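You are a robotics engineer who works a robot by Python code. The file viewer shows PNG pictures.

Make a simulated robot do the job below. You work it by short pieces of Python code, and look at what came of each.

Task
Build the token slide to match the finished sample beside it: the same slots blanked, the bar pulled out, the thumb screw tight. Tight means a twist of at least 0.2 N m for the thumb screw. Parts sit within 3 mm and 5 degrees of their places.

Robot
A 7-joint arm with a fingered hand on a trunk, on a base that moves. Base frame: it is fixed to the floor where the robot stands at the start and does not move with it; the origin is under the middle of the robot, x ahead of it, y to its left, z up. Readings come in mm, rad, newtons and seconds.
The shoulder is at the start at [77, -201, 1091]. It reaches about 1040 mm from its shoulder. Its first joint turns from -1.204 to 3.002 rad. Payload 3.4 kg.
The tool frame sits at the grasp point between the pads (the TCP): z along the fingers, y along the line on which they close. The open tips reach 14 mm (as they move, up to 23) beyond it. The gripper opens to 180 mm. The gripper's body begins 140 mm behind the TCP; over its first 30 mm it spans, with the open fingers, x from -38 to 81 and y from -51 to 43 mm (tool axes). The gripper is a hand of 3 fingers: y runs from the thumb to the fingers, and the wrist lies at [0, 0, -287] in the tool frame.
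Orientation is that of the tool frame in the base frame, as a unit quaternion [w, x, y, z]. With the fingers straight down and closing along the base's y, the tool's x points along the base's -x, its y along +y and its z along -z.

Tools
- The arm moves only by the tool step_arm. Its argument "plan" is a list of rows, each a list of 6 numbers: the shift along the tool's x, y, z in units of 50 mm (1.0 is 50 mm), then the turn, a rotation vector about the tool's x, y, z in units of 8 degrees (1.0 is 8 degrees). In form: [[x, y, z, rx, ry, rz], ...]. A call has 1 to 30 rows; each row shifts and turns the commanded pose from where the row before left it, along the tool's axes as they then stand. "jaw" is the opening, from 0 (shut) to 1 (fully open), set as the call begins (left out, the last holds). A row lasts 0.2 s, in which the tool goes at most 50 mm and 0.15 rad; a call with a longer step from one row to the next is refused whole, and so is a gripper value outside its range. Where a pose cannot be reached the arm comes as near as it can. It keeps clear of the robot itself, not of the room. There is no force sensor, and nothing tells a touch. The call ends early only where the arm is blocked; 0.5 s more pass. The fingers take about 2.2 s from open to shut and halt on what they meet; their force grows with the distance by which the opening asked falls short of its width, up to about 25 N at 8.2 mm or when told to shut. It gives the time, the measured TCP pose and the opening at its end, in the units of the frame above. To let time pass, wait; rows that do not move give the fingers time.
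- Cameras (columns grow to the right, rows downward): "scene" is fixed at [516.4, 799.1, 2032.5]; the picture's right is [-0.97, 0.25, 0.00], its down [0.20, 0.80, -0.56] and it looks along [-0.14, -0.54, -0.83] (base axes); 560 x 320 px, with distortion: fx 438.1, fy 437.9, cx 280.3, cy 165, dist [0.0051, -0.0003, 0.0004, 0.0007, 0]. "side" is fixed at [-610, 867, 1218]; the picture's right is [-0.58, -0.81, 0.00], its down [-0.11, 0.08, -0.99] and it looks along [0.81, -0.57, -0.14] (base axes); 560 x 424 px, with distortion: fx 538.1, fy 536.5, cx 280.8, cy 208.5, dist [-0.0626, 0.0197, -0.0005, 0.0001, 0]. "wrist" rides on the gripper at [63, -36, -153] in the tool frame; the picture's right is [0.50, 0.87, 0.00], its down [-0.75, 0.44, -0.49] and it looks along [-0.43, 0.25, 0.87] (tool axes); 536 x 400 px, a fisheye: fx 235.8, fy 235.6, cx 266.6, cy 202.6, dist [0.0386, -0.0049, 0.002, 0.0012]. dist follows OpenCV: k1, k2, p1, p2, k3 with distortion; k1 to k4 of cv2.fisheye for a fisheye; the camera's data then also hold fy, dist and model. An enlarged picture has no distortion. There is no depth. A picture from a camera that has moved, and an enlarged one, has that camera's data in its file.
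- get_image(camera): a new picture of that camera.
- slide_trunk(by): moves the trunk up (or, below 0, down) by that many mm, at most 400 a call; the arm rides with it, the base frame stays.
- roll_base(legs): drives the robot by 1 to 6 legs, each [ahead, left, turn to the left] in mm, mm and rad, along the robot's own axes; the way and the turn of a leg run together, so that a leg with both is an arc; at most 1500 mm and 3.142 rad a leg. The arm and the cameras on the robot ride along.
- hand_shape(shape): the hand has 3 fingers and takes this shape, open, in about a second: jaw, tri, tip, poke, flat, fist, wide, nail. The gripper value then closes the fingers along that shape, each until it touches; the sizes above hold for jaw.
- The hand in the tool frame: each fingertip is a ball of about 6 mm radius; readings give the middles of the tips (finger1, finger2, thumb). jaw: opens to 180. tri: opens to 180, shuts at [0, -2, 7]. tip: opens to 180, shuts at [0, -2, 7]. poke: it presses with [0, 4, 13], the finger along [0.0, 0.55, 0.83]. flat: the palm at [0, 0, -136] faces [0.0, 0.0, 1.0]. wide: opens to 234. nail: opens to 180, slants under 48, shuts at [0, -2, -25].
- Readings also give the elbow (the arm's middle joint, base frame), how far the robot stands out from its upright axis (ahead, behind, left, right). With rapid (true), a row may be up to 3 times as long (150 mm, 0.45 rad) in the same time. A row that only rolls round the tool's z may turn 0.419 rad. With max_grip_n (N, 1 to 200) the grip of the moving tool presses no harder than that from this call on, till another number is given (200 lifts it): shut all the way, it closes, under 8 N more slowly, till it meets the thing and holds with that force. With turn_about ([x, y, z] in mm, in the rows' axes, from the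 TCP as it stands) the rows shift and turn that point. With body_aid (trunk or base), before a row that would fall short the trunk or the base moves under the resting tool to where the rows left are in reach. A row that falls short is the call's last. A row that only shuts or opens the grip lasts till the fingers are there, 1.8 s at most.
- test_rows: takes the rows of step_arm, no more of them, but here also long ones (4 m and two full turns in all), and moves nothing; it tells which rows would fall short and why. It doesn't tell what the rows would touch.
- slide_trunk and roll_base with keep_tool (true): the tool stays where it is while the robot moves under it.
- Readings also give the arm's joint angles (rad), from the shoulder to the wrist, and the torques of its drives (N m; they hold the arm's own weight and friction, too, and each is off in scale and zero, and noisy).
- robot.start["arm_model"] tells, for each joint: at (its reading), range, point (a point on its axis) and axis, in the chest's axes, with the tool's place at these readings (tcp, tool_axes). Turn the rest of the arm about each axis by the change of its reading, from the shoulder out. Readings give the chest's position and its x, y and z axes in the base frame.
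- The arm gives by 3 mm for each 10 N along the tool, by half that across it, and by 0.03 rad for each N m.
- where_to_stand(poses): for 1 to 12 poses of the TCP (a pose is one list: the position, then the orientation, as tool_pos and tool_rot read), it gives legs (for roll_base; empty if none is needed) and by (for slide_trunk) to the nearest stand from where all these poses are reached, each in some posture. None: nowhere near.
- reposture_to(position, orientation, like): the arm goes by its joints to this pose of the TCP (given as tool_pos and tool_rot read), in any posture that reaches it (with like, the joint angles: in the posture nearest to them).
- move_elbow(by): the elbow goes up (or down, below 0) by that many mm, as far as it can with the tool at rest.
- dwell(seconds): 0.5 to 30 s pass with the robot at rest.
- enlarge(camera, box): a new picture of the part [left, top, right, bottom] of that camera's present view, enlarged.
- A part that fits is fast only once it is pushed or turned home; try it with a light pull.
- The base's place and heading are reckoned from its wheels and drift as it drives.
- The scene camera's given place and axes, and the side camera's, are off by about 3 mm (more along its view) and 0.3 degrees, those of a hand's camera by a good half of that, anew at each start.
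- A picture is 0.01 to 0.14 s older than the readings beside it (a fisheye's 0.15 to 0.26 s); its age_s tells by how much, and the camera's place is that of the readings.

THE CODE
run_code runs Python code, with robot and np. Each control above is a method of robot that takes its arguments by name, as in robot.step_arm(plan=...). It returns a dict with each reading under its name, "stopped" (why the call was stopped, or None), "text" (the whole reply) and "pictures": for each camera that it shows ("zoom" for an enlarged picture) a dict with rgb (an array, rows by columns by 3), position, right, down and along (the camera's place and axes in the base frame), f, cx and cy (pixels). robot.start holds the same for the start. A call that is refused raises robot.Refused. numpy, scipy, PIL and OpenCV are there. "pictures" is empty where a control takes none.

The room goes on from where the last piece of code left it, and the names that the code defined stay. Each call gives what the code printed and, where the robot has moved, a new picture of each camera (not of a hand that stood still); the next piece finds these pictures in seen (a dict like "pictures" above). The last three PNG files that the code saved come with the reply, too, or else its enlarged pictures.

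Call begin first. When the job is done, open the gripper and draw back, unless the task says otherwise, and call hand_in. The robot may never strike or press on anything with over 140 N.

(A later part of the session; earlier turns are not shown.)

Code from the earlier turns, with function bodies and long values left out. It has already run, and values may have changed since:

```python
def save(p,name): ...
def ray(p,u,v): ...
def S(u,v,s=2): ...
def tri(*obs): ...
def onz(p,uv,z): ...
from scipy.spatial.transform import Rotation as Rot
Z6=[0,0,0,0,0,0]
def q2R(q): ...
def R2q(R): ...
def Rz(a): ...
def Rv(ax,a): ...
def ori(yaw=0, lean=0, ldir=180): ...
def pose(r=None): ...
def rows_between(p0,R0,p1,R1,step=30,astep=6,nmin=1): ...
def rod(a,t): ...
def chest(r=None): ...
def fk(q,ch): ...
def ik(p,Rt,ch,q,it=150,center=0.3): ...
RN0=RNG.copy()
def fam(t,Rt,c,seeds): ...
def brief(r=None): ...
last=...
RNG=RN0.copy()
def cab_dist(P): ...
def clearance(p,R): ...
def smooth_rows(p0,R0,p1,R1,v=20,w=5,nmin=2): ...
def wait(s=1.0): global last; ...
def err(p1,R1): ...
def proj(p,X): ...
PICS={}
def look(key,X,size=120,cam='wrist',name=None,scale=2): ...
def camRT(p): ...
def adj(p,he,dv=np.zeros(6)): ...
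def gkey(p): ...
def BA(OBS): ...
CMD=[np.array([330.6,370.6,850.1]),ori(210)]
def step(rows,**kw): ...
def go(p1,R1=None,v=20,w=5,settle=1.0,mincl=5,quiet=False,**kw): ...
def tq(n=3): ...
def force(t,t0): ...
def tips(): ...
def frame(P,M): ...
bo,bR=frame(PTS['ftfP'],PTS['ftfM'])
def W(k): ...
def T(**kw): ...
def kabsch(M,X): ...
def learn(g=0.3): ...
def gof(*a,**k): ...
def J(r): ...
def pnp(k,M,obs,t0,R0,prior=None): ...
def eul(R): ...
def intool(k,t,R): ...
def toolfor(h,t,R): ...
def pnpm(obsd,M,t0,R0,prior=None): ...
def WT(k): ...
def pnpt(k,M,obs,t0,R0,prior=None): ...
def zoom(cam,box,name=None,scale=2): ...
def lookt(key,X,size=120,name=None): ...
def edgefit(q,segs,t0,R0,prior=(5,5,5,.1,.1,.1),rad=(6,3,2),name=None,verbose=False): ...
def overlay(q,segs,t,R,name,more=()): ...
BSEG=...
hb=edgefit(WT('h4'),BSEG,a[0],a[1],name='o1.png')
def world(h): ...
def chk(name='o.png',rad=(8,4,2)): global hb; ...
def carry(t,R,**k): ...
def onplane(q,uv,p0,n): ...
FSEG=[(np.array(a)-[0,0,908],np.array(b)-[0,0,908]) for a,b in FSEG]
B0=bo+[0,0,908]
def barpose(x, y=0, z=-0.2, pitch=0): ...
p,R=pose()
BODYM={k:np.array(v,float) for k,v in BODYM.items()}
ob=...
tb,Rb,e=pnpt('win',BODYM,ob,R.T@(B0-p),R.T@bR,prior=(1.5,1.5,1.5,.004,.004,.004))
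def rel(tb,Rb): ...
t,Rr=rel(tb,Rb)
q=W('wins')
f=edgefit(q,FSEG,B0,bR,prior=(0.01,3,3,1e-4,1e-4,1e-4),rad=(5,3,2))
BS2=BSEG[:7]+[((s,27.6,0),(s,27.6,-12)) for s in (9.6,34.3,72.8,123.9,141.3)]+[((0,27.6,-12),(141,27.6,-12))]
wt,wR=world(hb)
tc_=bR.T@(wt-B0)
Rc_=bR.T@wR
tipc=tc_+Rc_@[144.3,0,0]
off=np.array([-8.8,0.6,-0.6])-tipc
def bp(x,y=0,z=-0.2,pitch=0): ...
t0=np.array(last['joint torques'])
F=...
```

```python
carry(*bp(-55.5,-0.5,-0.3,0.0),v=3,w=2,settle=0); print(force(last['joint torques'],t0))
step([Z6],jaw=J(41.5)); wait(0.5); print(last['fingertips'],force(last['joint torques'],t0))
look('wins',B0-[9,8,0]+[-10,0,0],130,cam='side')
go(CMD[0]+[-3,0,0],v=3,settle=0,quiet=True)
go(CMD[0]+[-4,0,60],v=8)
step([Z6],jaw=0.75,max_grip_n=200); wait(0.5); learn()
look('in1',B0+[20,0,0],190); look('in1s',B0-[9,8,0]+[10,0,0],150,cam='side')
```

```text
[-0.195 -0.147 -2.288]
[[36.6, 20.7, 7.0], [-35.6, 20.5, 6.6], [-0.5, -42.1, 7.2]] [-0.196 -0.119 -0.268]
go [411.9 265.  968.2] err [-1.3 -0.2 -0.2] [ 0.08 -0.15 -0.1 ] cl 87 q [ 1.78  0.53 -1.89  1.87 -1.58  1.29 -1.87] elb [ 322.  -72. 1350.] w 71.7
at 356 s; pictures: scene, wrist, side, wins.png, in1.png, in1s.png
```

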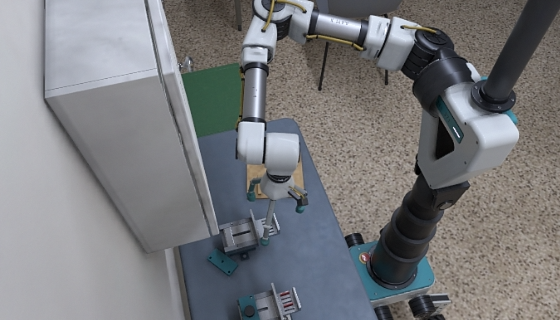

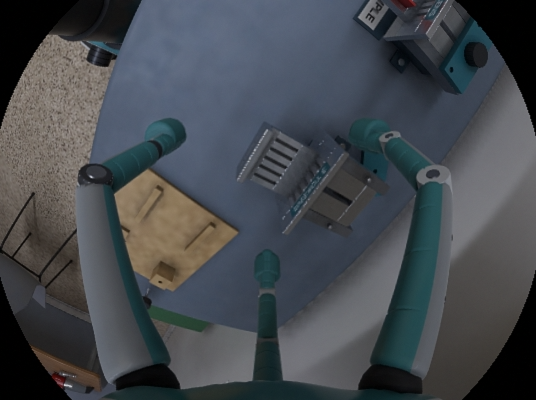

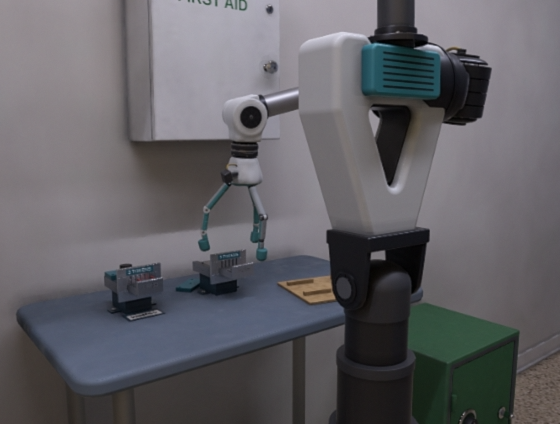

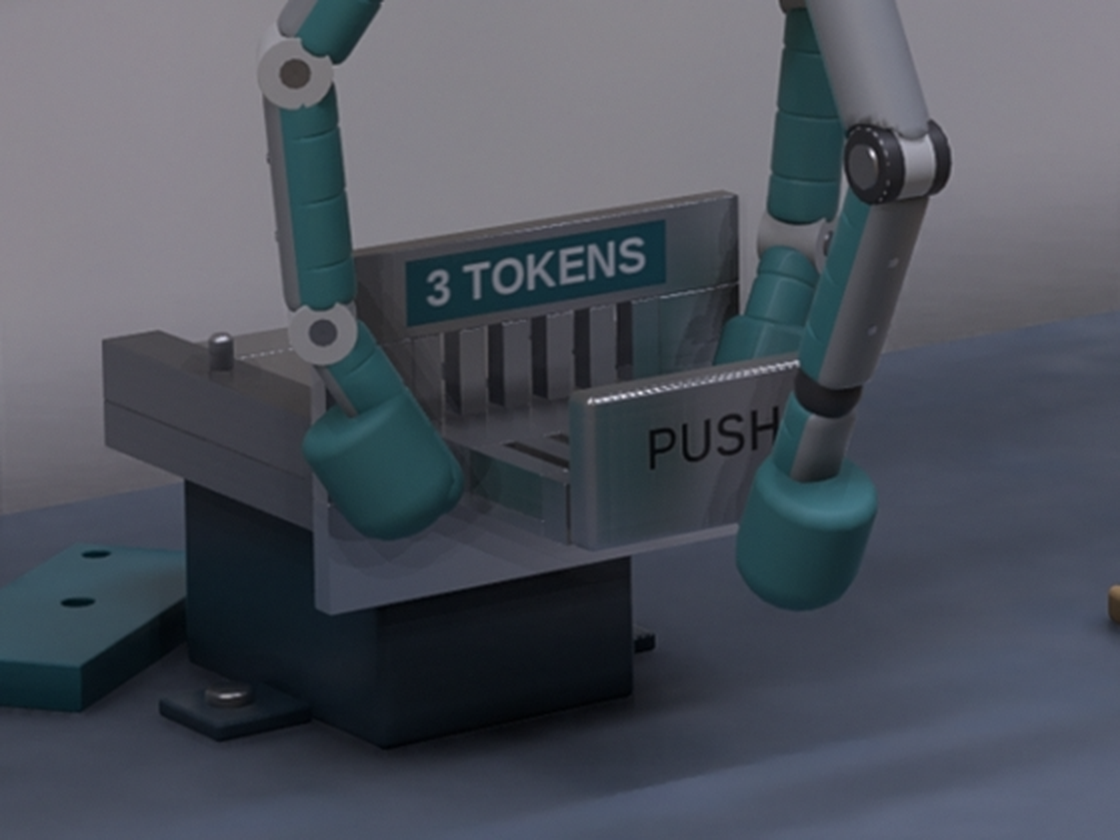

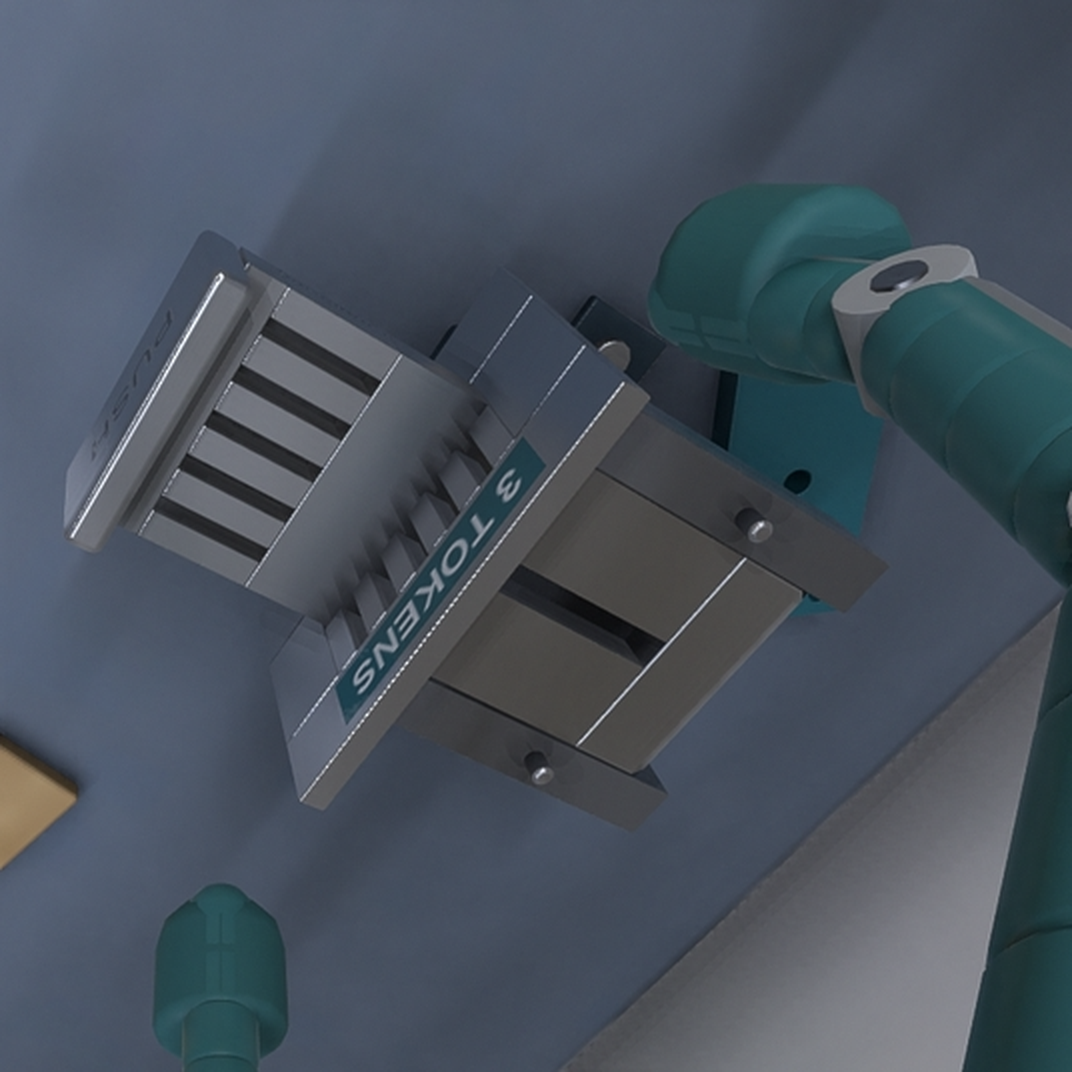

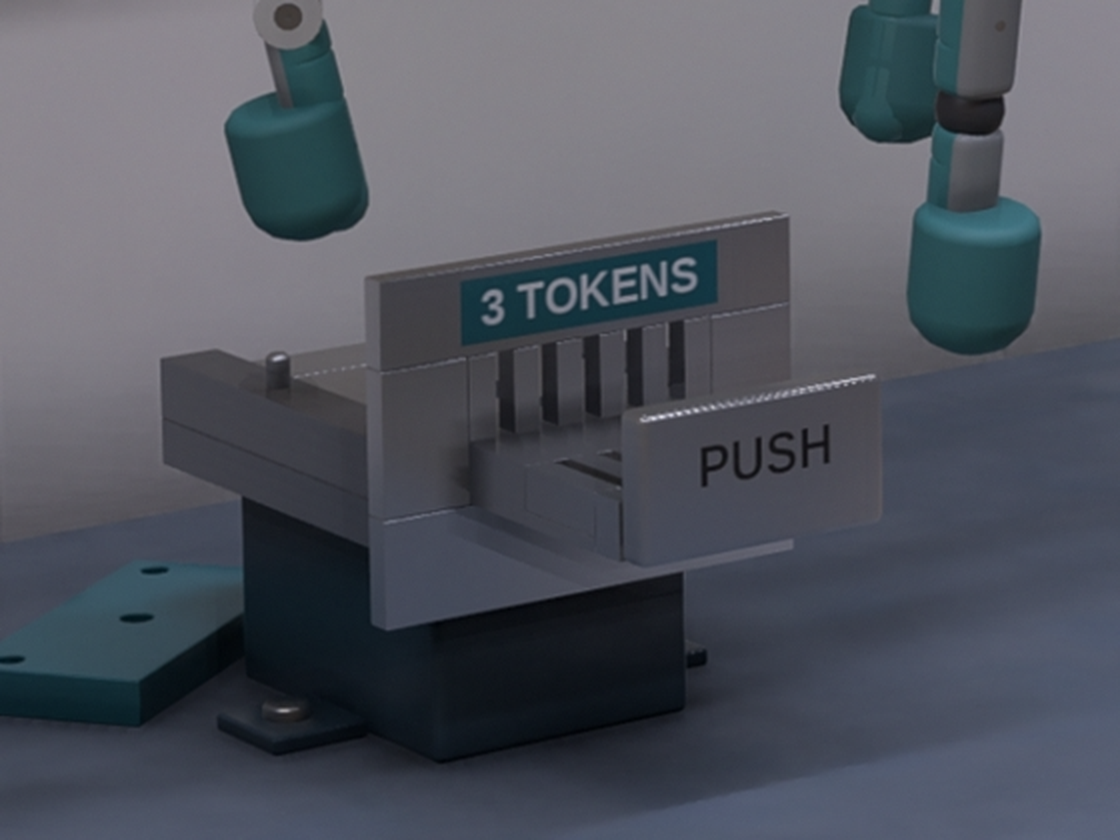

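```python
gof([380,330,1010],ori(180),settle=0,quiet=True)
gof([380,360,1000],ori(90))
last=robot.hand_shape(shape='poke'); wait(1); print(last['fingertips'])
p,R=pose()
look('pk',p+[-9,-8,160],520,cam='side'); look('pkc',p+[40,-8,250],520,cam='scene'); look('cabc',np.array([547,200,1300]),700,cam='scene')
```

```text
go [ 380.  360. 1000.] err [-0.7  0.7  0.3] [ 0.16 -0.    0.  ] cl 54 q [ 1.93  0.26 -1.98  1.74 -1.28  1.22  1.36] elb [ 338.   26. 1402.] w 134.3
[[14.1, 7.4, -45.6], [-14.1, 7.8, -46.6], [0.3, -0.1, 6.6]]
at 372 s; pictures: scene, wrist, side, pk.png, pkc.png, cabc.png
```

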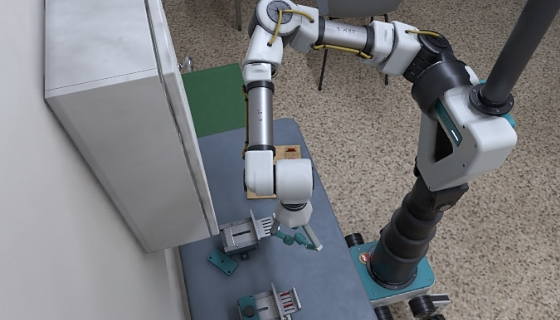

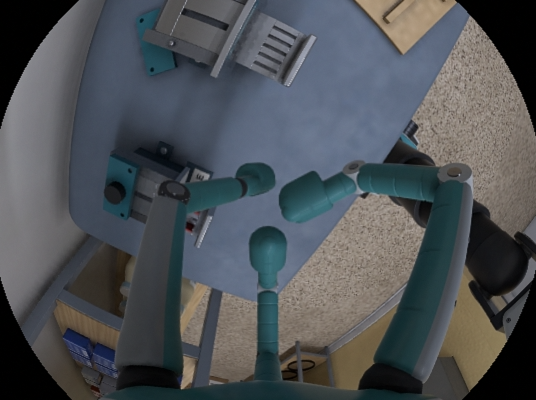

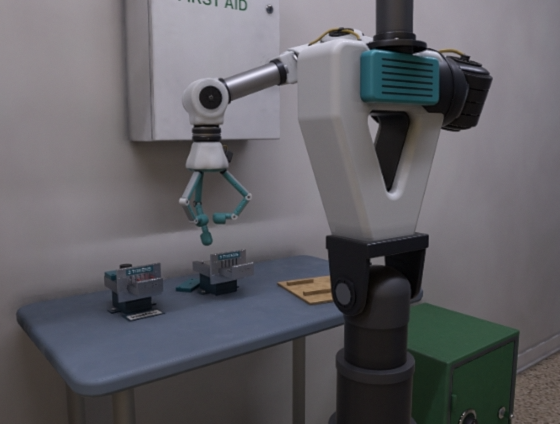

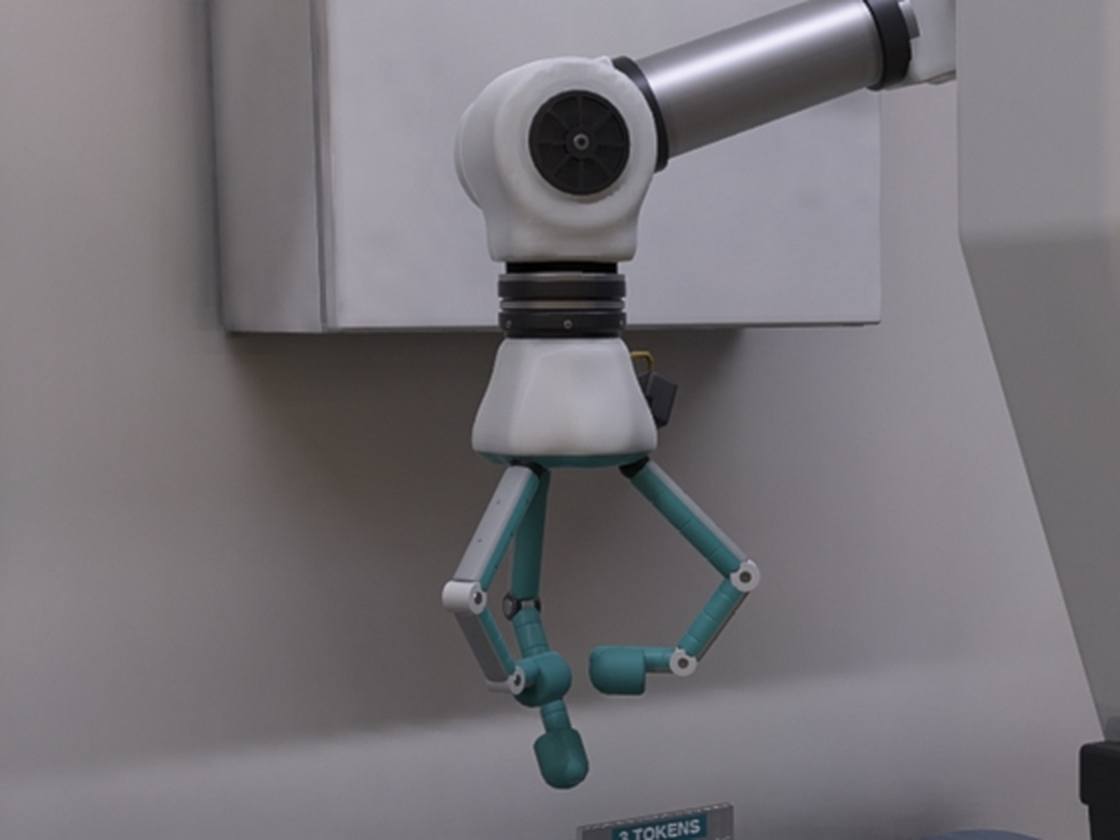

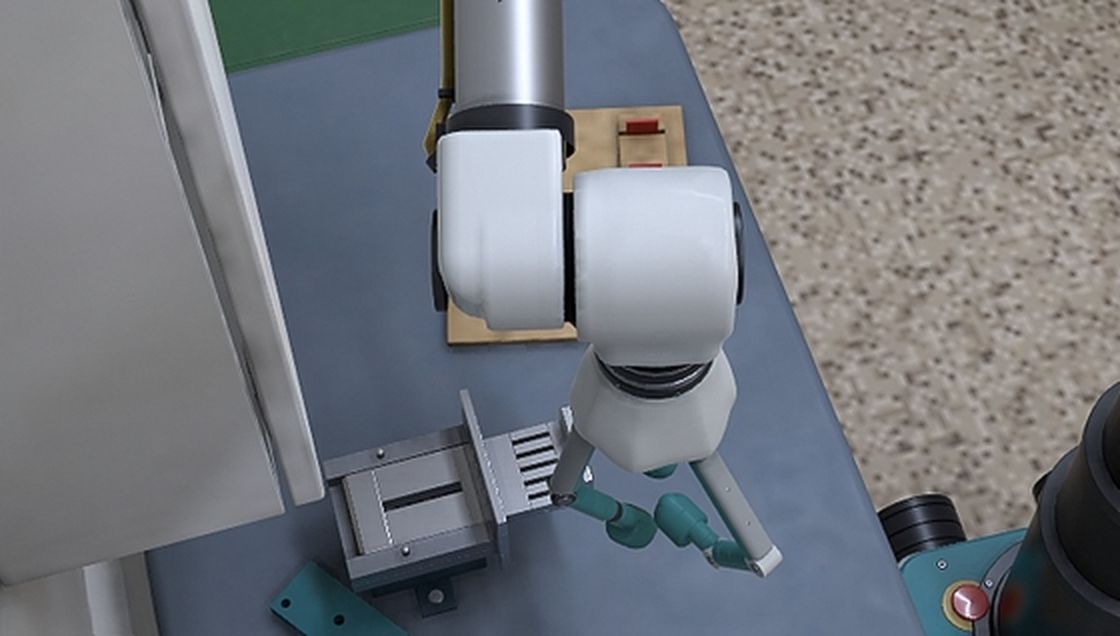

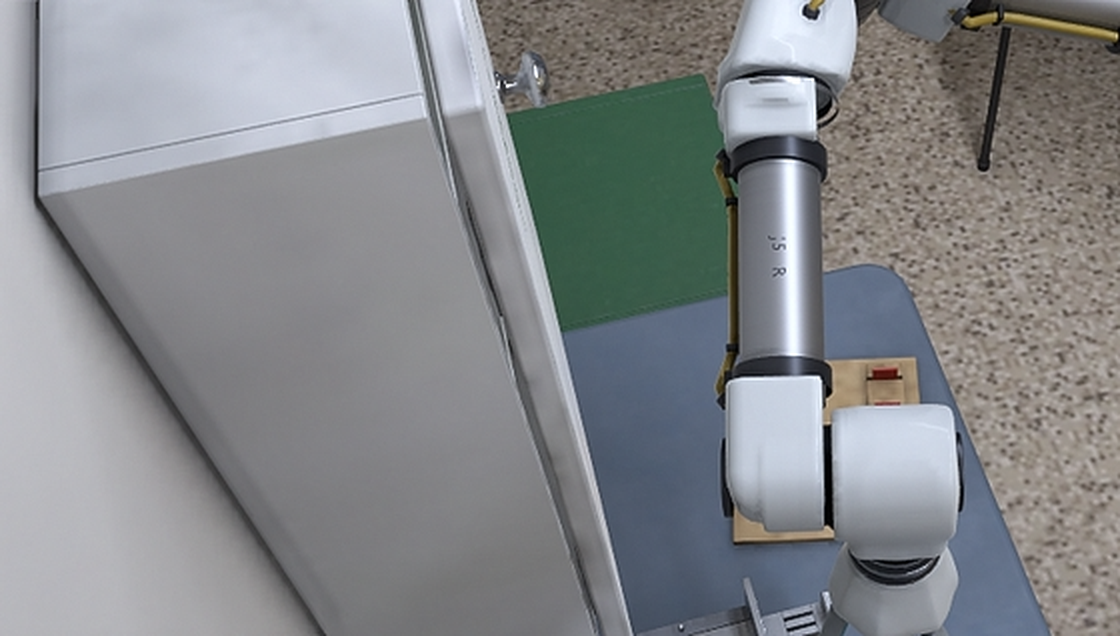

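```python
print('cab corner',T(pkc=(322,499),pk=(331,327)),'back',T(pkc=(4,584),pk=(228,331)))
o,d=ray(W('pk'),*S(880,322)); print([(o+d*(X-o[0])/d[0]).round(1) for X in (555,565,575)])
CABP=T(pkc=(322,499),pk=(331,327))[0]
# door plane through the corner; check which heading fits the door's top edge in the scene picture
top=onplane(W('cabc'),(483,106),CABP,np.array([0,1.,0])); print('top corner',top)
print('top edge far',onz(W('cabc'),S(470,0),top[2]), 'box edge',onz(W('cabc'),S(424,118),top[2]),onz(W('cabc'),S(408,0),top[2]))
p,R=PICS['pkc']['tool']; w_=p-R[:,2]*287
for uv in [(432,260),(745,252),(657,260)]: print(onz(W('pkc'),S(*uv),w_[2])-w_)
pp,RR,pts,axs=fk(last['joint angles'],chest()); print(pp,pts[5],axs[5])
```

```text
cab corner (array([ 552.6,  403.5, 1203.6]), [1.8, 1.8]) back (array([ 700.5,  407.6, 1199.4]), [0.2, 0.2])
[array([ 555. ,   56.4, 1203.1]), array([ 565. ,   49.5, 1203. ]), array([ 575. ,   42.5, 1202.9])]
top corner [ 550.802  403.5   1661.199]
top edge far [ 549.8  347.3 1661.2] box edge [ 571.2  404.5 1661.2] [ 572.   341.9 1661.2]
[101.9   -22.688   0.001]
[-37.5     6.612   0.001]
[2.6   1.312 0.001]
[ 378.65   362.857 1001.096] [ 378.13   363.106 1288.314] [-0.977  0.213 -0.002]
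at 372 s; pictures: none, as the robot has not moved
```

```python
CAB_LO=np.array([551,45,1199.]); CAB_HI=np.array([720,408,1670.])
def cabd(P):
    P=np.atleast_2d(P); d=np.linalg.norm(np.maximum(0,np.maximum(CAB_LO-P,P-CAB_HI)),axis=1)
    d=np.minimum(d,np.linalg.norm(P-[540,90,1385],axis=1)-28); return np.minimum(d,695-P[:,0])
def cyl(c,a,h,r,n=16):
    u=np.cross(a,[0.3,0.5,0.81]); u/=np.linalg.norm(u); v=np.cross(a,u); th=np.linspace(0,2*np.pi,n,endpoint=False)
    ring=r*(np.cos(th)[:,None]*u+np.sin(th)[:,None]*v); return np.vstack([c+s*h*a+ring for s in (-1,0,1)])
def armcl(q,ch,p=None,R=None,detail=False):
    pp,RR,pts,axs=fk(q,ch)
    if p is not None: pts=pts+(p-pp); pp=p; RR=R
    w=pp-RR[:,2]*287; fe=pts[4]+axs[4]*((pts[5]-pts[4])@axs[4])+(w-pts[5])
    o={}
    o['hand block']=cabd(cyl(w,axs[5],39,40)).min()
    o['fork']=cabd(cyl(fe,axs[5],38,42)).min()
    o['forearm']=cabd(np.linspace(pts[4],fe,8)).min()-42
    o['elbow']=cabd(np.linspace(pts[3],pts[4],3)).min()-75
    o['neck']=cabd(np.linspace(w,pp-RR[:,2]*190,5)).min()-40
    o['palm']=cabd(pp-RR[:,2]*160).min()-54
    o['cam']=cabd(pp+RR@[70,-40,-168]).min()-28
    return {k:round(float(v)) for k,v in o.items()} if detail else min(o.values())
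def ikn(p,Rt,ch,q): return ik(p,Rt,ch,q,it=8,center=0)
def smooth_rows(p0,R0,p1,R1,v=20,w=5,nmin=2):
    rv=Rot.from_matrix(R0.T@R1).as_rotvec()
    n=int(max(nmin,np.ceil(1.5*np.linalg.norm(p1-p0)/v),np.ceil(1.5*np.degrees(np.linalg.norm(rv))/w)))
    s=np.linspace(0,1,n+1); s=3*s**2-2*s**3
    rows=[];R=R0.copy();cl=1e9; q=np.array(last['joint angles']); ch=chest()
    for i in range(n):
        ds=s[i+1]-s[i]
        rows.append([float(x) for x in list(R.T@(p1-p0)*ds/50)+list(np.degrees(rv*ds)/8)]); R=R@Rot.from_rotvec(rv*ds).as_matrix()
        pt=p0+(p1-p0)*s[i+1]; q,e,_=ikn(pt,R,ch,q); assert e<8,('ik',e,q); cl=min(cl,armcl(q,ch,pt,R))
    return rows,cl
ch=chest(); H0=B0+bR@[74.7,0,0]; print(H0,ch[0])
for n,t,Rt in [('cap',H0+[0,18,12],ori(183,10)),('cap2',H0+[0,-18,12],ori(3,10)),('screw',H0+[0,0,30],ori(0,10)),('screw+50',H0+[0,0,30],Rz(50)@ori(0,15)),('screw-50',H0+[0,0,30],Rz(-50)@ori(0,15)),('drag',np.array([557,349,862.]),ori(0,18)),('blank',B0+[-35,0,20],ori(3)),('blankpick',np.array([287,15,872.]),ori(-10)),('scpick',np.array([378,-97,883.]),ori(0))]:
    for sd_ in ([1.5,0.5,-1.7,1.7,-1.9,1.3,0],[1.3,0.5,-1.6,1.7,1.1,-1.4,0]):
        RNG[6]=[-30,30]; q,e,pts=ik(t,Rt,ch,sd_,it=20,center=0.05); RNG[6]=RN0[6]
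        print('%-9s'%n,q.round(2),round(e,1),pts[3].round(),armcl(q,ch,t,Rt,True))
```

```text
[533.228 271.949 908.   ] [ -37.8  293.7 1285.2]
cap       [ 1.55  0.43 -1.7   1.48 -1.75  1.34 -0.53] 0.0 [ 343.  -32. 1268.] {'hand block': 14, 'fork': 0, 'forearm': -32, 'elbow': 50, 'neck': 27, 'palm': 76, 'cam': 74}
cap       [ 1.04  0.37 -1.16  1.84  0.94 -1.81  2.77] 0.0 [ 302.  -13. 1103.] {'hand block': 17, 'fork': 80, 'forearm': 88, 'elbow': 131, 'neck': 27, 'palm': 76, 'cam': 74}
cap2      [ 1.34  0.51 -1.39  1.54 -1.94  1.52  2.52] 0.0 [ 321.  -64. 1204.] {'hand block': 13, 'fork': 0, 'forearm': -29, 'elbow': 71, 'neck': 27, 'palm': 76, 'cam': 141}
cap2      [ 1.4   0.55 -1.6   1.91  1.21 -1.47 -0.23] 0.0 [ 319.  -75. 1221.] {'hand block': 21, 'fork': 87, 'forearm': 90, 'elbow': 105, 'neck': 27, 'palm': 76, 'cam': 141}
screw     [ 1.36  0.47 -1.38  1.53 -1.93  1.55  2.59] 0.0 [ 329.  -50. 1211.] {'hand block': 13, 'fork': 0, 'forearm': -30, 'elbow': 62, 'neck': 23, 'palm': 59, 'cam': 130}
screw     [ 1.43  0.51 -1.58  1.9   1.24 -1.5  -0.16] 0.0 [ 327.  -61. 1228.] {'hand block': 20, 'fork': 86, 'forearm': 90, 'elbow': 98, 'neck': 23, 'palm': 59, 'cam': 130}
screw+50  [ 1.39  0.61 -1.45  1.57 -1.76  1.31  1.66] 0.0 [ 308.  -95. 1222.] {'hand block': 11, 'fork': 0, 'forearm': -31, 'elbow': 90, 'neck': 22, 'palm': 61, 'cam': 103}
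screw+50  [ 1.45  0.64 -1.61  1.95  1.3  -1.26 -1.09] 0.0 [ 305. -105. 1238.] {'hand block': 18, 'fork': 82, 'forearm': 88, 'elbow': 119, 'neck': 22, 'palm': 61, 'cam': 103}
screw-50  [ 1.67  0.31 -1.84  1.42 -1.7   1.45 -2.71] 0.0 [ 355.   10. 1309.] {'hand block': 13, 'fork': 0, 'forearm': -35, 'elbow': 41, 'neck': 22, 'palm': 61, 'cam': 139}
screw-50  [ 1.4   0.37 -1.56  1.81  1.19 -1.73  0.73] 0.0 [ 344.  -11. 1215.] {'hand block': 19, 'fork': 85, 'forearm': 88, 'elbow': 86, 'neck': 22, 'palm': 61, 'cam': 139}
drag      [ 1.21  0.29 -1.36  1.42 -2.22  1.46  2.67] 0.0 [ 333.   18. 1152.] {'hand block': 51, 'fork': 0, 'forearm': 11, 'elbow': 74, 'neck': 65, 'palm': 133, 'cam': 200}
drag      [ 1.31  0.32 -1.69  1.75  0.95 -1.4  -0.05] 0.0 [ 339.    8. 1178.] {'hand block': 58, 'fork': 126, 'forearm': 126, 'elbow': 101, 'neck': 65, 'palm': 133, 'cam': 200}
blank     [ 1.33  0.54 -1.41  1.73 -1.79  1.63  2.69] 0.0 [ 316.  -72. 1201.] {'hand block': 76, 'fork': 15, 'forearm': 24, 'elbow': 88, 'neck': 87, 'palm': 115, 'cam': 193}
blank     [ 1.4   0.57 -1.57  2.11  1.39 -1.57 -0.08] 0.0 [ 315.  -84. 1222.] {'hand block': 87, 'fork': 154, 'forearm': 152, 'elbow': 127, 'neck': 87, 'palm': 115, 'cam': 193}
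blankpick [ 1.18  1.35 -1.49  2.18 -1.83  1.36  2.61] 0.0 [  89. -270. 1242.] {'hand block': 213, 'fork': 174, 'forearm': 187, 'elbow': 371, 'neck': 229, 'palm': 260, 'cam': 352}
blankpick [ 1.18  1.38 -1.64  2.51  1.13 -1.37 -0.19] 20.2 [  75. -274. 1242.] {'hand block': 216, 'fork': 277, 'forearm': 286, 'elbow': 395, 'neck': 229, 'palm': 260, 'cam': 352}
scpick    [ 1.29  1.38 -1.54  1.8  -1.68  1.33  2.01] 0.0 [  81. -274. 1257.] {'hand block': 180, 'fork': 196, 'forearm': 208, 'elbow': 393, 'neck': 186, 'palm': 219, 'cam': 310}
scpick    [ 1.28  1.41 -1.59  2.19  1.35 -1.34 -0.77] 0.0 [  69. -277. 1258.] {'hand block': 185, 'fork': 190, 'forearm': 200, 'elbow': 392, 'neck': 186, 'palm': 219, 'cam': 310}
at 372 s; pictures: none, as the robot has not moved
```

```python
last=robot.hand_shape(shape='jaw'); step([Z6],jaw=0.1)
gof([340,150,1040],ori(60),settle=0)
gof([330,-170,1060],ori(30))
print(last['trunk travel left (down, up)'])
last=robot.slide_trunk(by=70); brief(); print(last['joint angles'])
ch=chest(); tgt=np.array([330,-170,1130.])
q,e,pts=ik(tgt,ori(0),ch,[1.4,1.3,-1.6,2.1,1.35,-1.4,-0.8],it=20,center=0.05); print(q,e,pts[3])
last=robot.reposture_to(position=list(tgt),orientation=R2q(ori(0)),like=[float(v) for v in q]); print(last['text'])
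wait(4); CMD=list(pose()); brief()
```

```text
go [ 340.  150. 1040.] err [-0.9  1.5 -0.2] [-0.07  0.35  0.1 ] cl 47 q [ 2.14  0.83 -2.12  2.1  -1.31  1.3   1.66] elb [ 224. -168. 1422.] w 16.5
go [ 330. -170. 1060.] err [-1.5 -0.1 -0.5] [ 0.05  0.25 -0.09] cl 71 q [ 2.2   1.6  -2.    1.87 -1.54  1.75  1.32] elb [  -0. -288. 1290.] w 16.5
[-394.0, 148.0]
t 387.1 p [328.9, -170.3, 1129.7] q [0.002, -0.257, 0.966, -0.002] w 16.5 chest [-44.3, 288.9, 1359.3] base [-46.8, 295.7, 0.006] stop None
[1.541, 1.592, -1.379, 1.861, -1.532, 1.723, 1.323]
[ 1.591  1.619 -1.412  2.227  1.677 -1.712 -0.953] 2.977280366101502e-13 [ -13.063 -293.243 1363.626]
t: 394.3
tool_pos: [329.6, -170.7, 1128.6]
tool_rot: [0.001, 0.003, 1.0, 0.002]
gripper_width: 16.6
shape: jaw
fingertips: [[14.1, 7.8, 8.1], [-12.6, 6.4, 7.7], [1.4, -15.1, 7.0]]
joint angles: [0.525, 1.618, -0.333, 1.848, -1.484, 1.735, 1.843]
joint torques: [8.51, 15.25, 9.28, -0.68, 0.86, -0.03, 0.03]
elbow: [-2.1, -287.5, 1358.3]
trunk travel left (down, up): [-442.0, 100.0]
robot x, y, heading: [-46.8, 295.6, 0.006]
stands out: [438.0, 282.0, 262.0, 659.0]
chest position: [-44.3, 289.2, 1336.2]
chest axes: [[1.0, 0.0024, -0.0071], [-0.0023, 1.0, 0.0063], [0.0071, -0.0062, 1.0]]
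t 398.3 p [329.6, -171.0, 1129.0] q [0.0, 0.002, 1.0, 0.001] w 16.6 chest [-44.4, 289.2, 1336.2] base [-46.8, 295.6, 0.006] stop None
at 398 s; pictures: scene, wrist, side
```

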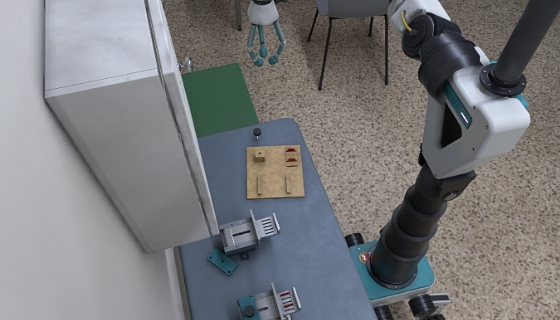

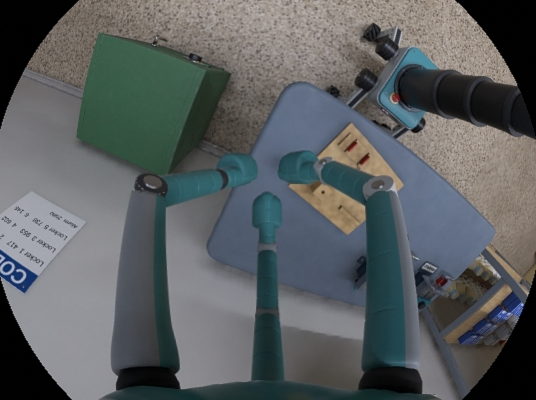

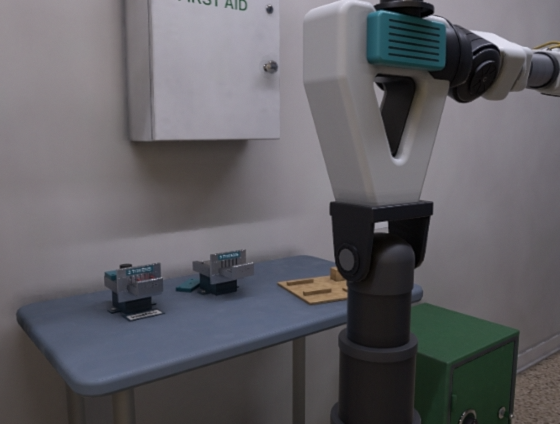

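```python
ch=chest(); q0=np.array(last['joint angles'])
base4=[1.0,1.65,-1.0,1.45]
WP=[base4+[-1.5,1.3,1.6],base4+[-1.5,0.45,1.6],base4+[-0.6,0.25,0.9],base4+[0.5,-0.25,0.0],base4+[1.5,-0.45,-0.8],base4+[1.5,-1.3,-0.8]]
qp=q0
for q in WP:
    q=np.array(q); L=[fk(qp+(q-qp)*s,ch)[0] for s in np.linspace(0,1,8)]; cl=min(armcl(qp+(q-qp)*s,ch) for s in np.linspace(0,1,8))
    pp,RR,pts,_=fk(q,ch); print(q,pp.round(),RR[:,2].round(2),'elbow',pts[3].round(),'wrist',pts[5].round(),'cl',round(cl),'min z',round(min(l[2] for l in L)),'max x',round(max(l[0] for l in L))); qp=q
```

```text
[ 1.    1.65 -1.    1.45 -1.5   1.3   1.6 ] [ 413. -331. 1079.] [ 0.27 -0.02 -0.96] elbow [ -20. -293. 1351.] wrist [ 336. -325. 1355.] cl 253 min z 1079 max x 413
[ 1.    1.65 -1.    1.45 -1.5   0.45  1.6 ] [ 591. -369. 1231.] [ 0.89 -0.15 -0.43] elbow [ -20. -293. 1351.] wrist [ 336. -325. 1355.] cl 192 min z 1079 max x 591
[ 1.    1.65 -1.    1.45 -0.6   0.25  0.9 ] [ 615. -346. 1365.] [ 0.99  0.02 -0.15] elbow [ -20. -293. 1351.] wrist [ 331. -351. 1407.] cl 184 min z 1231 max x 615
[ 1.    1.65 -1.    1.45  0.5  -0.25  0.  ] [ 580. -533. 1382.] [ 0.91 -0.4  -0.11] elbow [ -20. -293. 1351.] wrist [ 318. -419. 1413.] cl 185 min z 1365 max x 615
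[ 1.    1.65 -1.    1.45  1.5  -0.45 -0.8 ] [ 563. -516. 1237.] [ 0.88 -0.21 -0.43] elbow [ -20. -293. 1351.] wrist [ 311. -455. 1361.] cl 207 min z 1237 max x 580
[ 1.    1.65 -1.    1.45  1.5  -1.3  -0.8 ] [ 381. -499. 1086.] [ 0.24 -0.16 -0.96] elbow [ -20. -293. 1351.] wrist [ 311. -455. 1361.] cl 218 min z 1086 max x 563
at 398 s; pictures: none, as the robot has not moved
```

```python
base4=[1.0,1.85,-1.0,1.45]
WP=[base4+[-1.5,1.3,1.6],base4+[-1.5,0.45,1.6],base4+[-0.6,0.25,0.9],base4+[0.5,-0.25,0.0],base4+[1.5,-0.45,-0.8],base4+[1.5,-1.3,-0.8]]
for q in WP:
    pp,RR,pts,_=fk(np.array(q),chest())
    last=robot.reposture_to(position=[float(v) for v in pp],orientation=R2q(RR),like=q)
    print(pp.round(),np.round(last['joint angles'],2),last['stopped'],last['chest position'])
    if np.abs(np.array(last['joint angles'])-q)[4:6].max()>0.9: print('differs'); break
wait(2); CMD=list(pose())
```

```text
[ 334. -424. 1130.] [ 0.95  1.87 -0.97  1.47 -1.48  1.28  1.61] None [-45.3, 288.3, 1337.4]
[ 503. -475. 1288.] [ 0.96  1.87 -0.98  1.47 -1.49  0.44  1.61] None [-44.6, 287.9, 1337.5]
[ 532. -443. 1419.] [ 0.96  1.87 -0.97  1.47 -0.58  0.24  0.9 ] None [-43.9, 287.3, 1335.0]
[ 468. -618. 1453.] [ 0.96  1.87 -0.98  1.46  0.47 -0.24  0.06] None [-44.2, 287.6, 1334.7]
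[ 452. -615. 1307.] [ 0.99  1.87 -1.01  1.48  1.47 -0.42 -0.76] None [-44.6, 287.9, 1339.6]
[ 275. -584. 1158.] [ 0.96  1.87 -0.97  1.47  1.52 -1.29 -0.79] None [-45.6, 288.2, 1337.9]
at 414 s; pictures: scene, wrist, side
```

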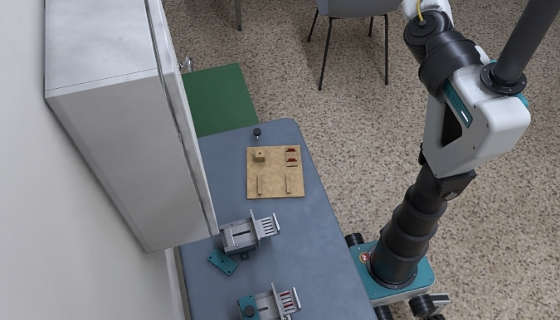

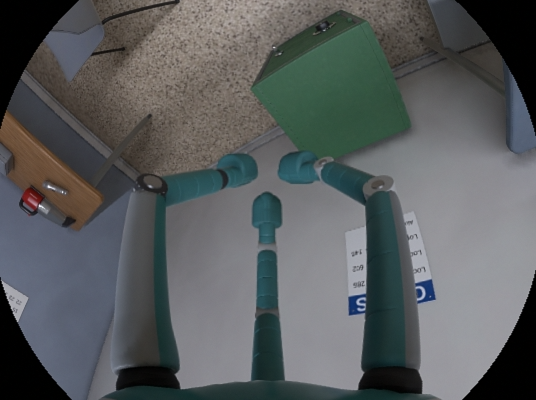

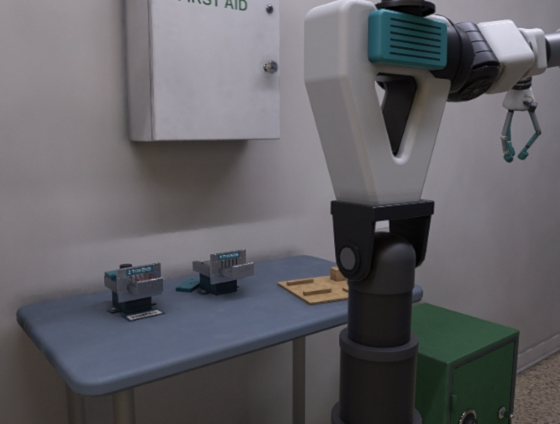

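```python
for tgt,sd_ in [((340,-330,1100),[1.2,1.6,-1.3,1.9,1.5,-1.5,-1.0]),((380,-60,1060),[1.5,1.25,-1.6,2.2,1.5,-1.5,-0.7])]:
    tgt=np.array(tgt,float); q,e,pts=ik(tgt,ori(0),chest(),sd_,it=20,center=0.05)
    last=robot.reposture_to(position=list(tgt),orientation=R2q(ori(0)),like=[float(v) for v in q]); print(q.round(2),np.round(last['joint angles'],2),last['elbow'])
wait(3); CMD=[tgt.copy(),ori(0)]; print(err(*CMD))
gof([420,200,1030],ori(-30,5),settle=0)
gof([490,370,1010],ori(-90,14),jaw=0.55)
look('cap1',[560,320,850],170)
```

```text
[ 1.29  1.65 -1.17  1.81  1.62 -1.68 -1.4 ] [ 1.16  1.67 -1.05  1.84  1.63 -1.66 -1.39] [-24.8, -290.6, 1356.9]
[ 1.58  1.37 -1.54  2.27  1.59 -1.6  -0.67] [ 1.36  1.37 -1.33  2.28  1.55 -1.62 -0.66] [79.9, -275.5, 1335.1]
(array([0.7, 0.7, 0.4]), array([ 0.23, -0.11,  0.11]))
go [ 420.  200. 1030.] err [-0.4 -1.1  0.8] [0.25 0.18 0.07] cl 82 q [ 1.32  0.75 -1.42  2.27  1.33 -1.67  0.44] elb [ 267. -142. 1284.] w 16.6
go [ 490.  370. 1010.] err [2.6 1.3 0.7] [ 0.1  -0.05 -0.15] cl 51 q [ 1.24  0.28 -1.43  1.92  1.04 -1.73  1.56] elb [ 335.   20. 1230.] w 99.2
at 430 s; pictures: scene, wrist, side, cap1.png
```

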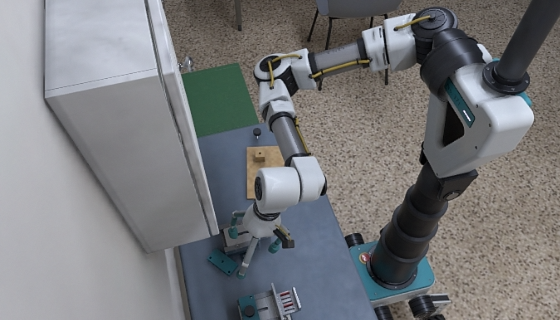

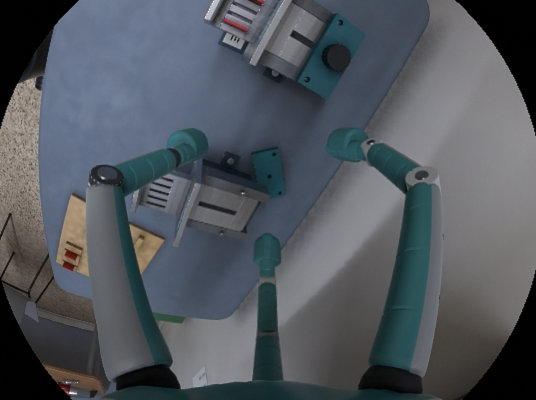

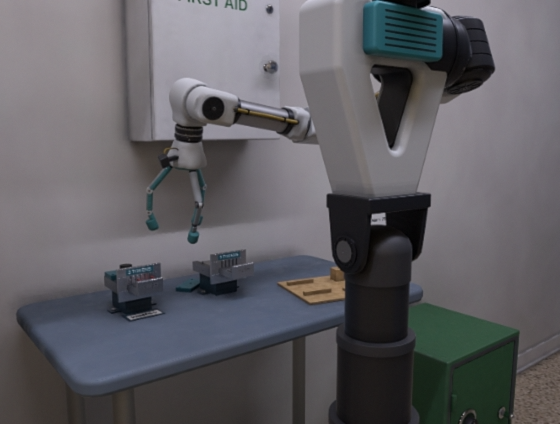

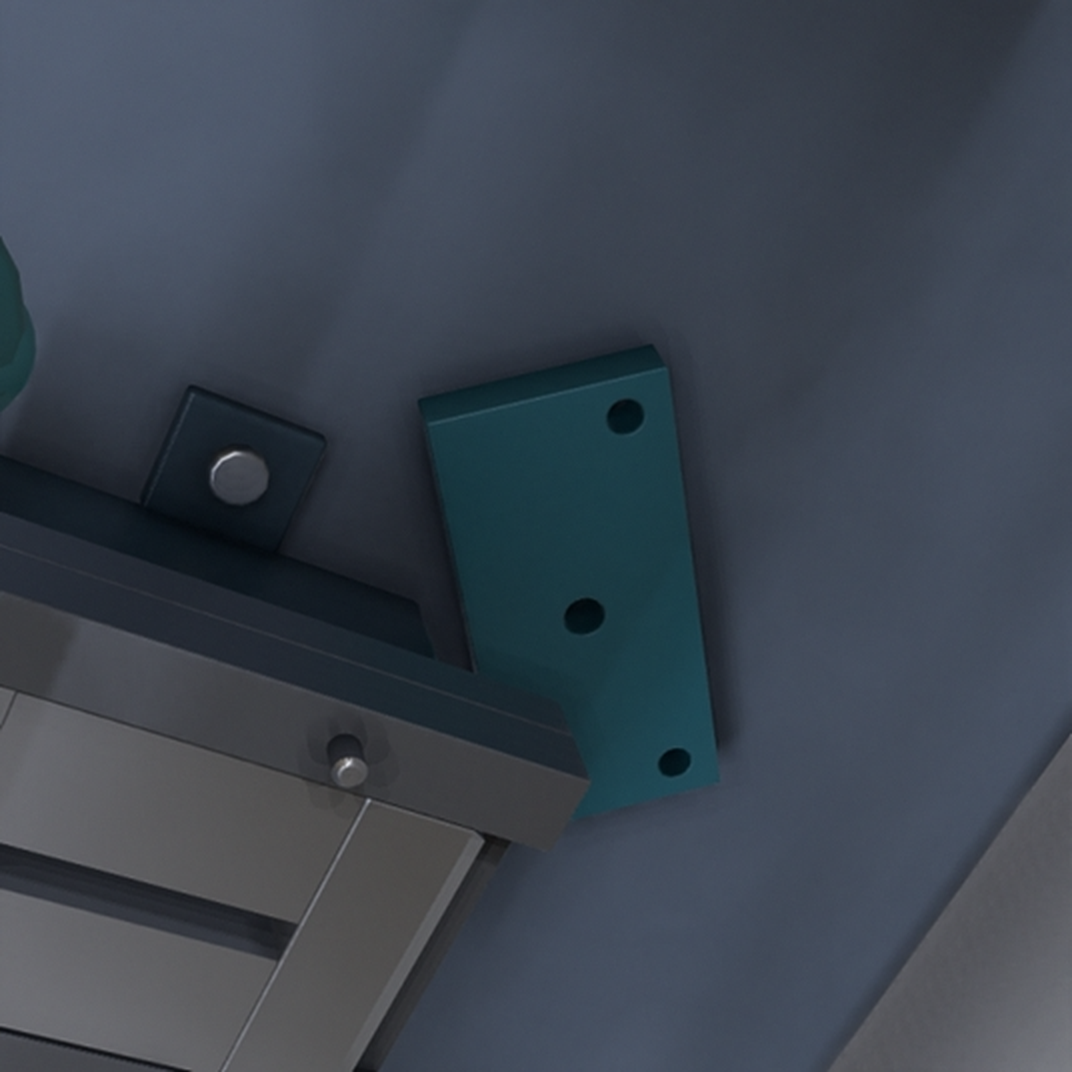

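```python
def circ(c,r,n=14):
    th=np.linspace(0,2*np.pi,n+1); P=[np.array(c,float)+[r*np.cos(t),r*np.sin(t),0] for t in th]; return list(zip(P[:-1],P[1:]))
CRECT=[((-20,-41,0),(-20,41,0)),((20,-41,0),(20,41,0)),((-19.5,-41.6,0),(19.5,-41.6,0)),((-19.5,41.6,0),(19.5,41.6,0))]
CSEG=CRECT+circ((-12,35,0),3.1,8)+circ((-12,-35,0),3.1,8)+circ((0,0,0),3.5,8)
CAPM={k:np.array(v,float) for k,v in dict(hM=(-12,-35,0),hP=(-12,35,0),c=(0,0,0),fM=(-20,-41.6,0),fP=(-20,41.6,0),rM=(20,-41.6,0),rP=(20,41.6,0)).items()}
ct,cR,e=pnp('cap1',CAPM,dict(hM=(625,416),c=(585,616),hP=(675,762),fM=(665,365),fP=(720,782),rM=(428,423)),np.array([569.8,315,850.2]),Rz(219.6),prior=(5,5,0.7,.002,.002,.05)); print(ct,eul(cR),e, ct+cR@CAPM['hM'])
hole=(ct+cR@CAPM['hM']+[556.9,349.3,850.2])/2
Rd=ori(-90,15); TB=np.array([0,-10.,7])
def ball(X,R=None,B=None): return np.array(X,float)-(Rd if R is None else R)@(TB if B is None else B)
step([Z6],jaw=J(10))
gof(ball([530,375,960]),Rd)
gof(ball([hole[0],hole[1]+12,900]),Rd,v=10)
gof(ball([hole[0],hole[1],868]),Rd,v=8); print(last['fingertips'])
look('cap2',[560,335,850],120); look('cap2s',np.array([560,335,865])-[9,8,0],150,cam='side')
```

```text
[571.091 314.44  850.092] [-140.47   -0.01    0.09] 0.7613925212635365 [558.067 349.071 850.037]
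go [537.8 375.  969.3] err [-1.   0.7  1.3] [0.08 0.13 0.01] cl 32 q [ 1.2   0.25 -1.47  1.74  0.95 -1.6   1.46] elb [ 331.   34. 1224.] w 9.1
go [565.3 361.2 909.3] err [ 0.1  0.3 -2.1] [0.08 0.13 0.01] cl 16 q [ 1.15  0.25 -1.53  1.6   0.9  -1.47  1.38] elb [ 323.   35. 1201.] w 9.1
go [565.3 349.2 877.3] err [-0.  -0.4 -0. ] [0.08 0.13 0.01] cl 16 q [ 1.11  0.26 -1.55  1.57  0.86 -1.42  1.36] elb [ 313.   30. 1186.] w 9.1
[[8.6, 4.6, 6.7], [-9.6, 5.3, 7.4], [0.8, -9.9, 6.7]]
at 441 s; pictures: scene, wrist, side, cap2.png, cap2s.png
```

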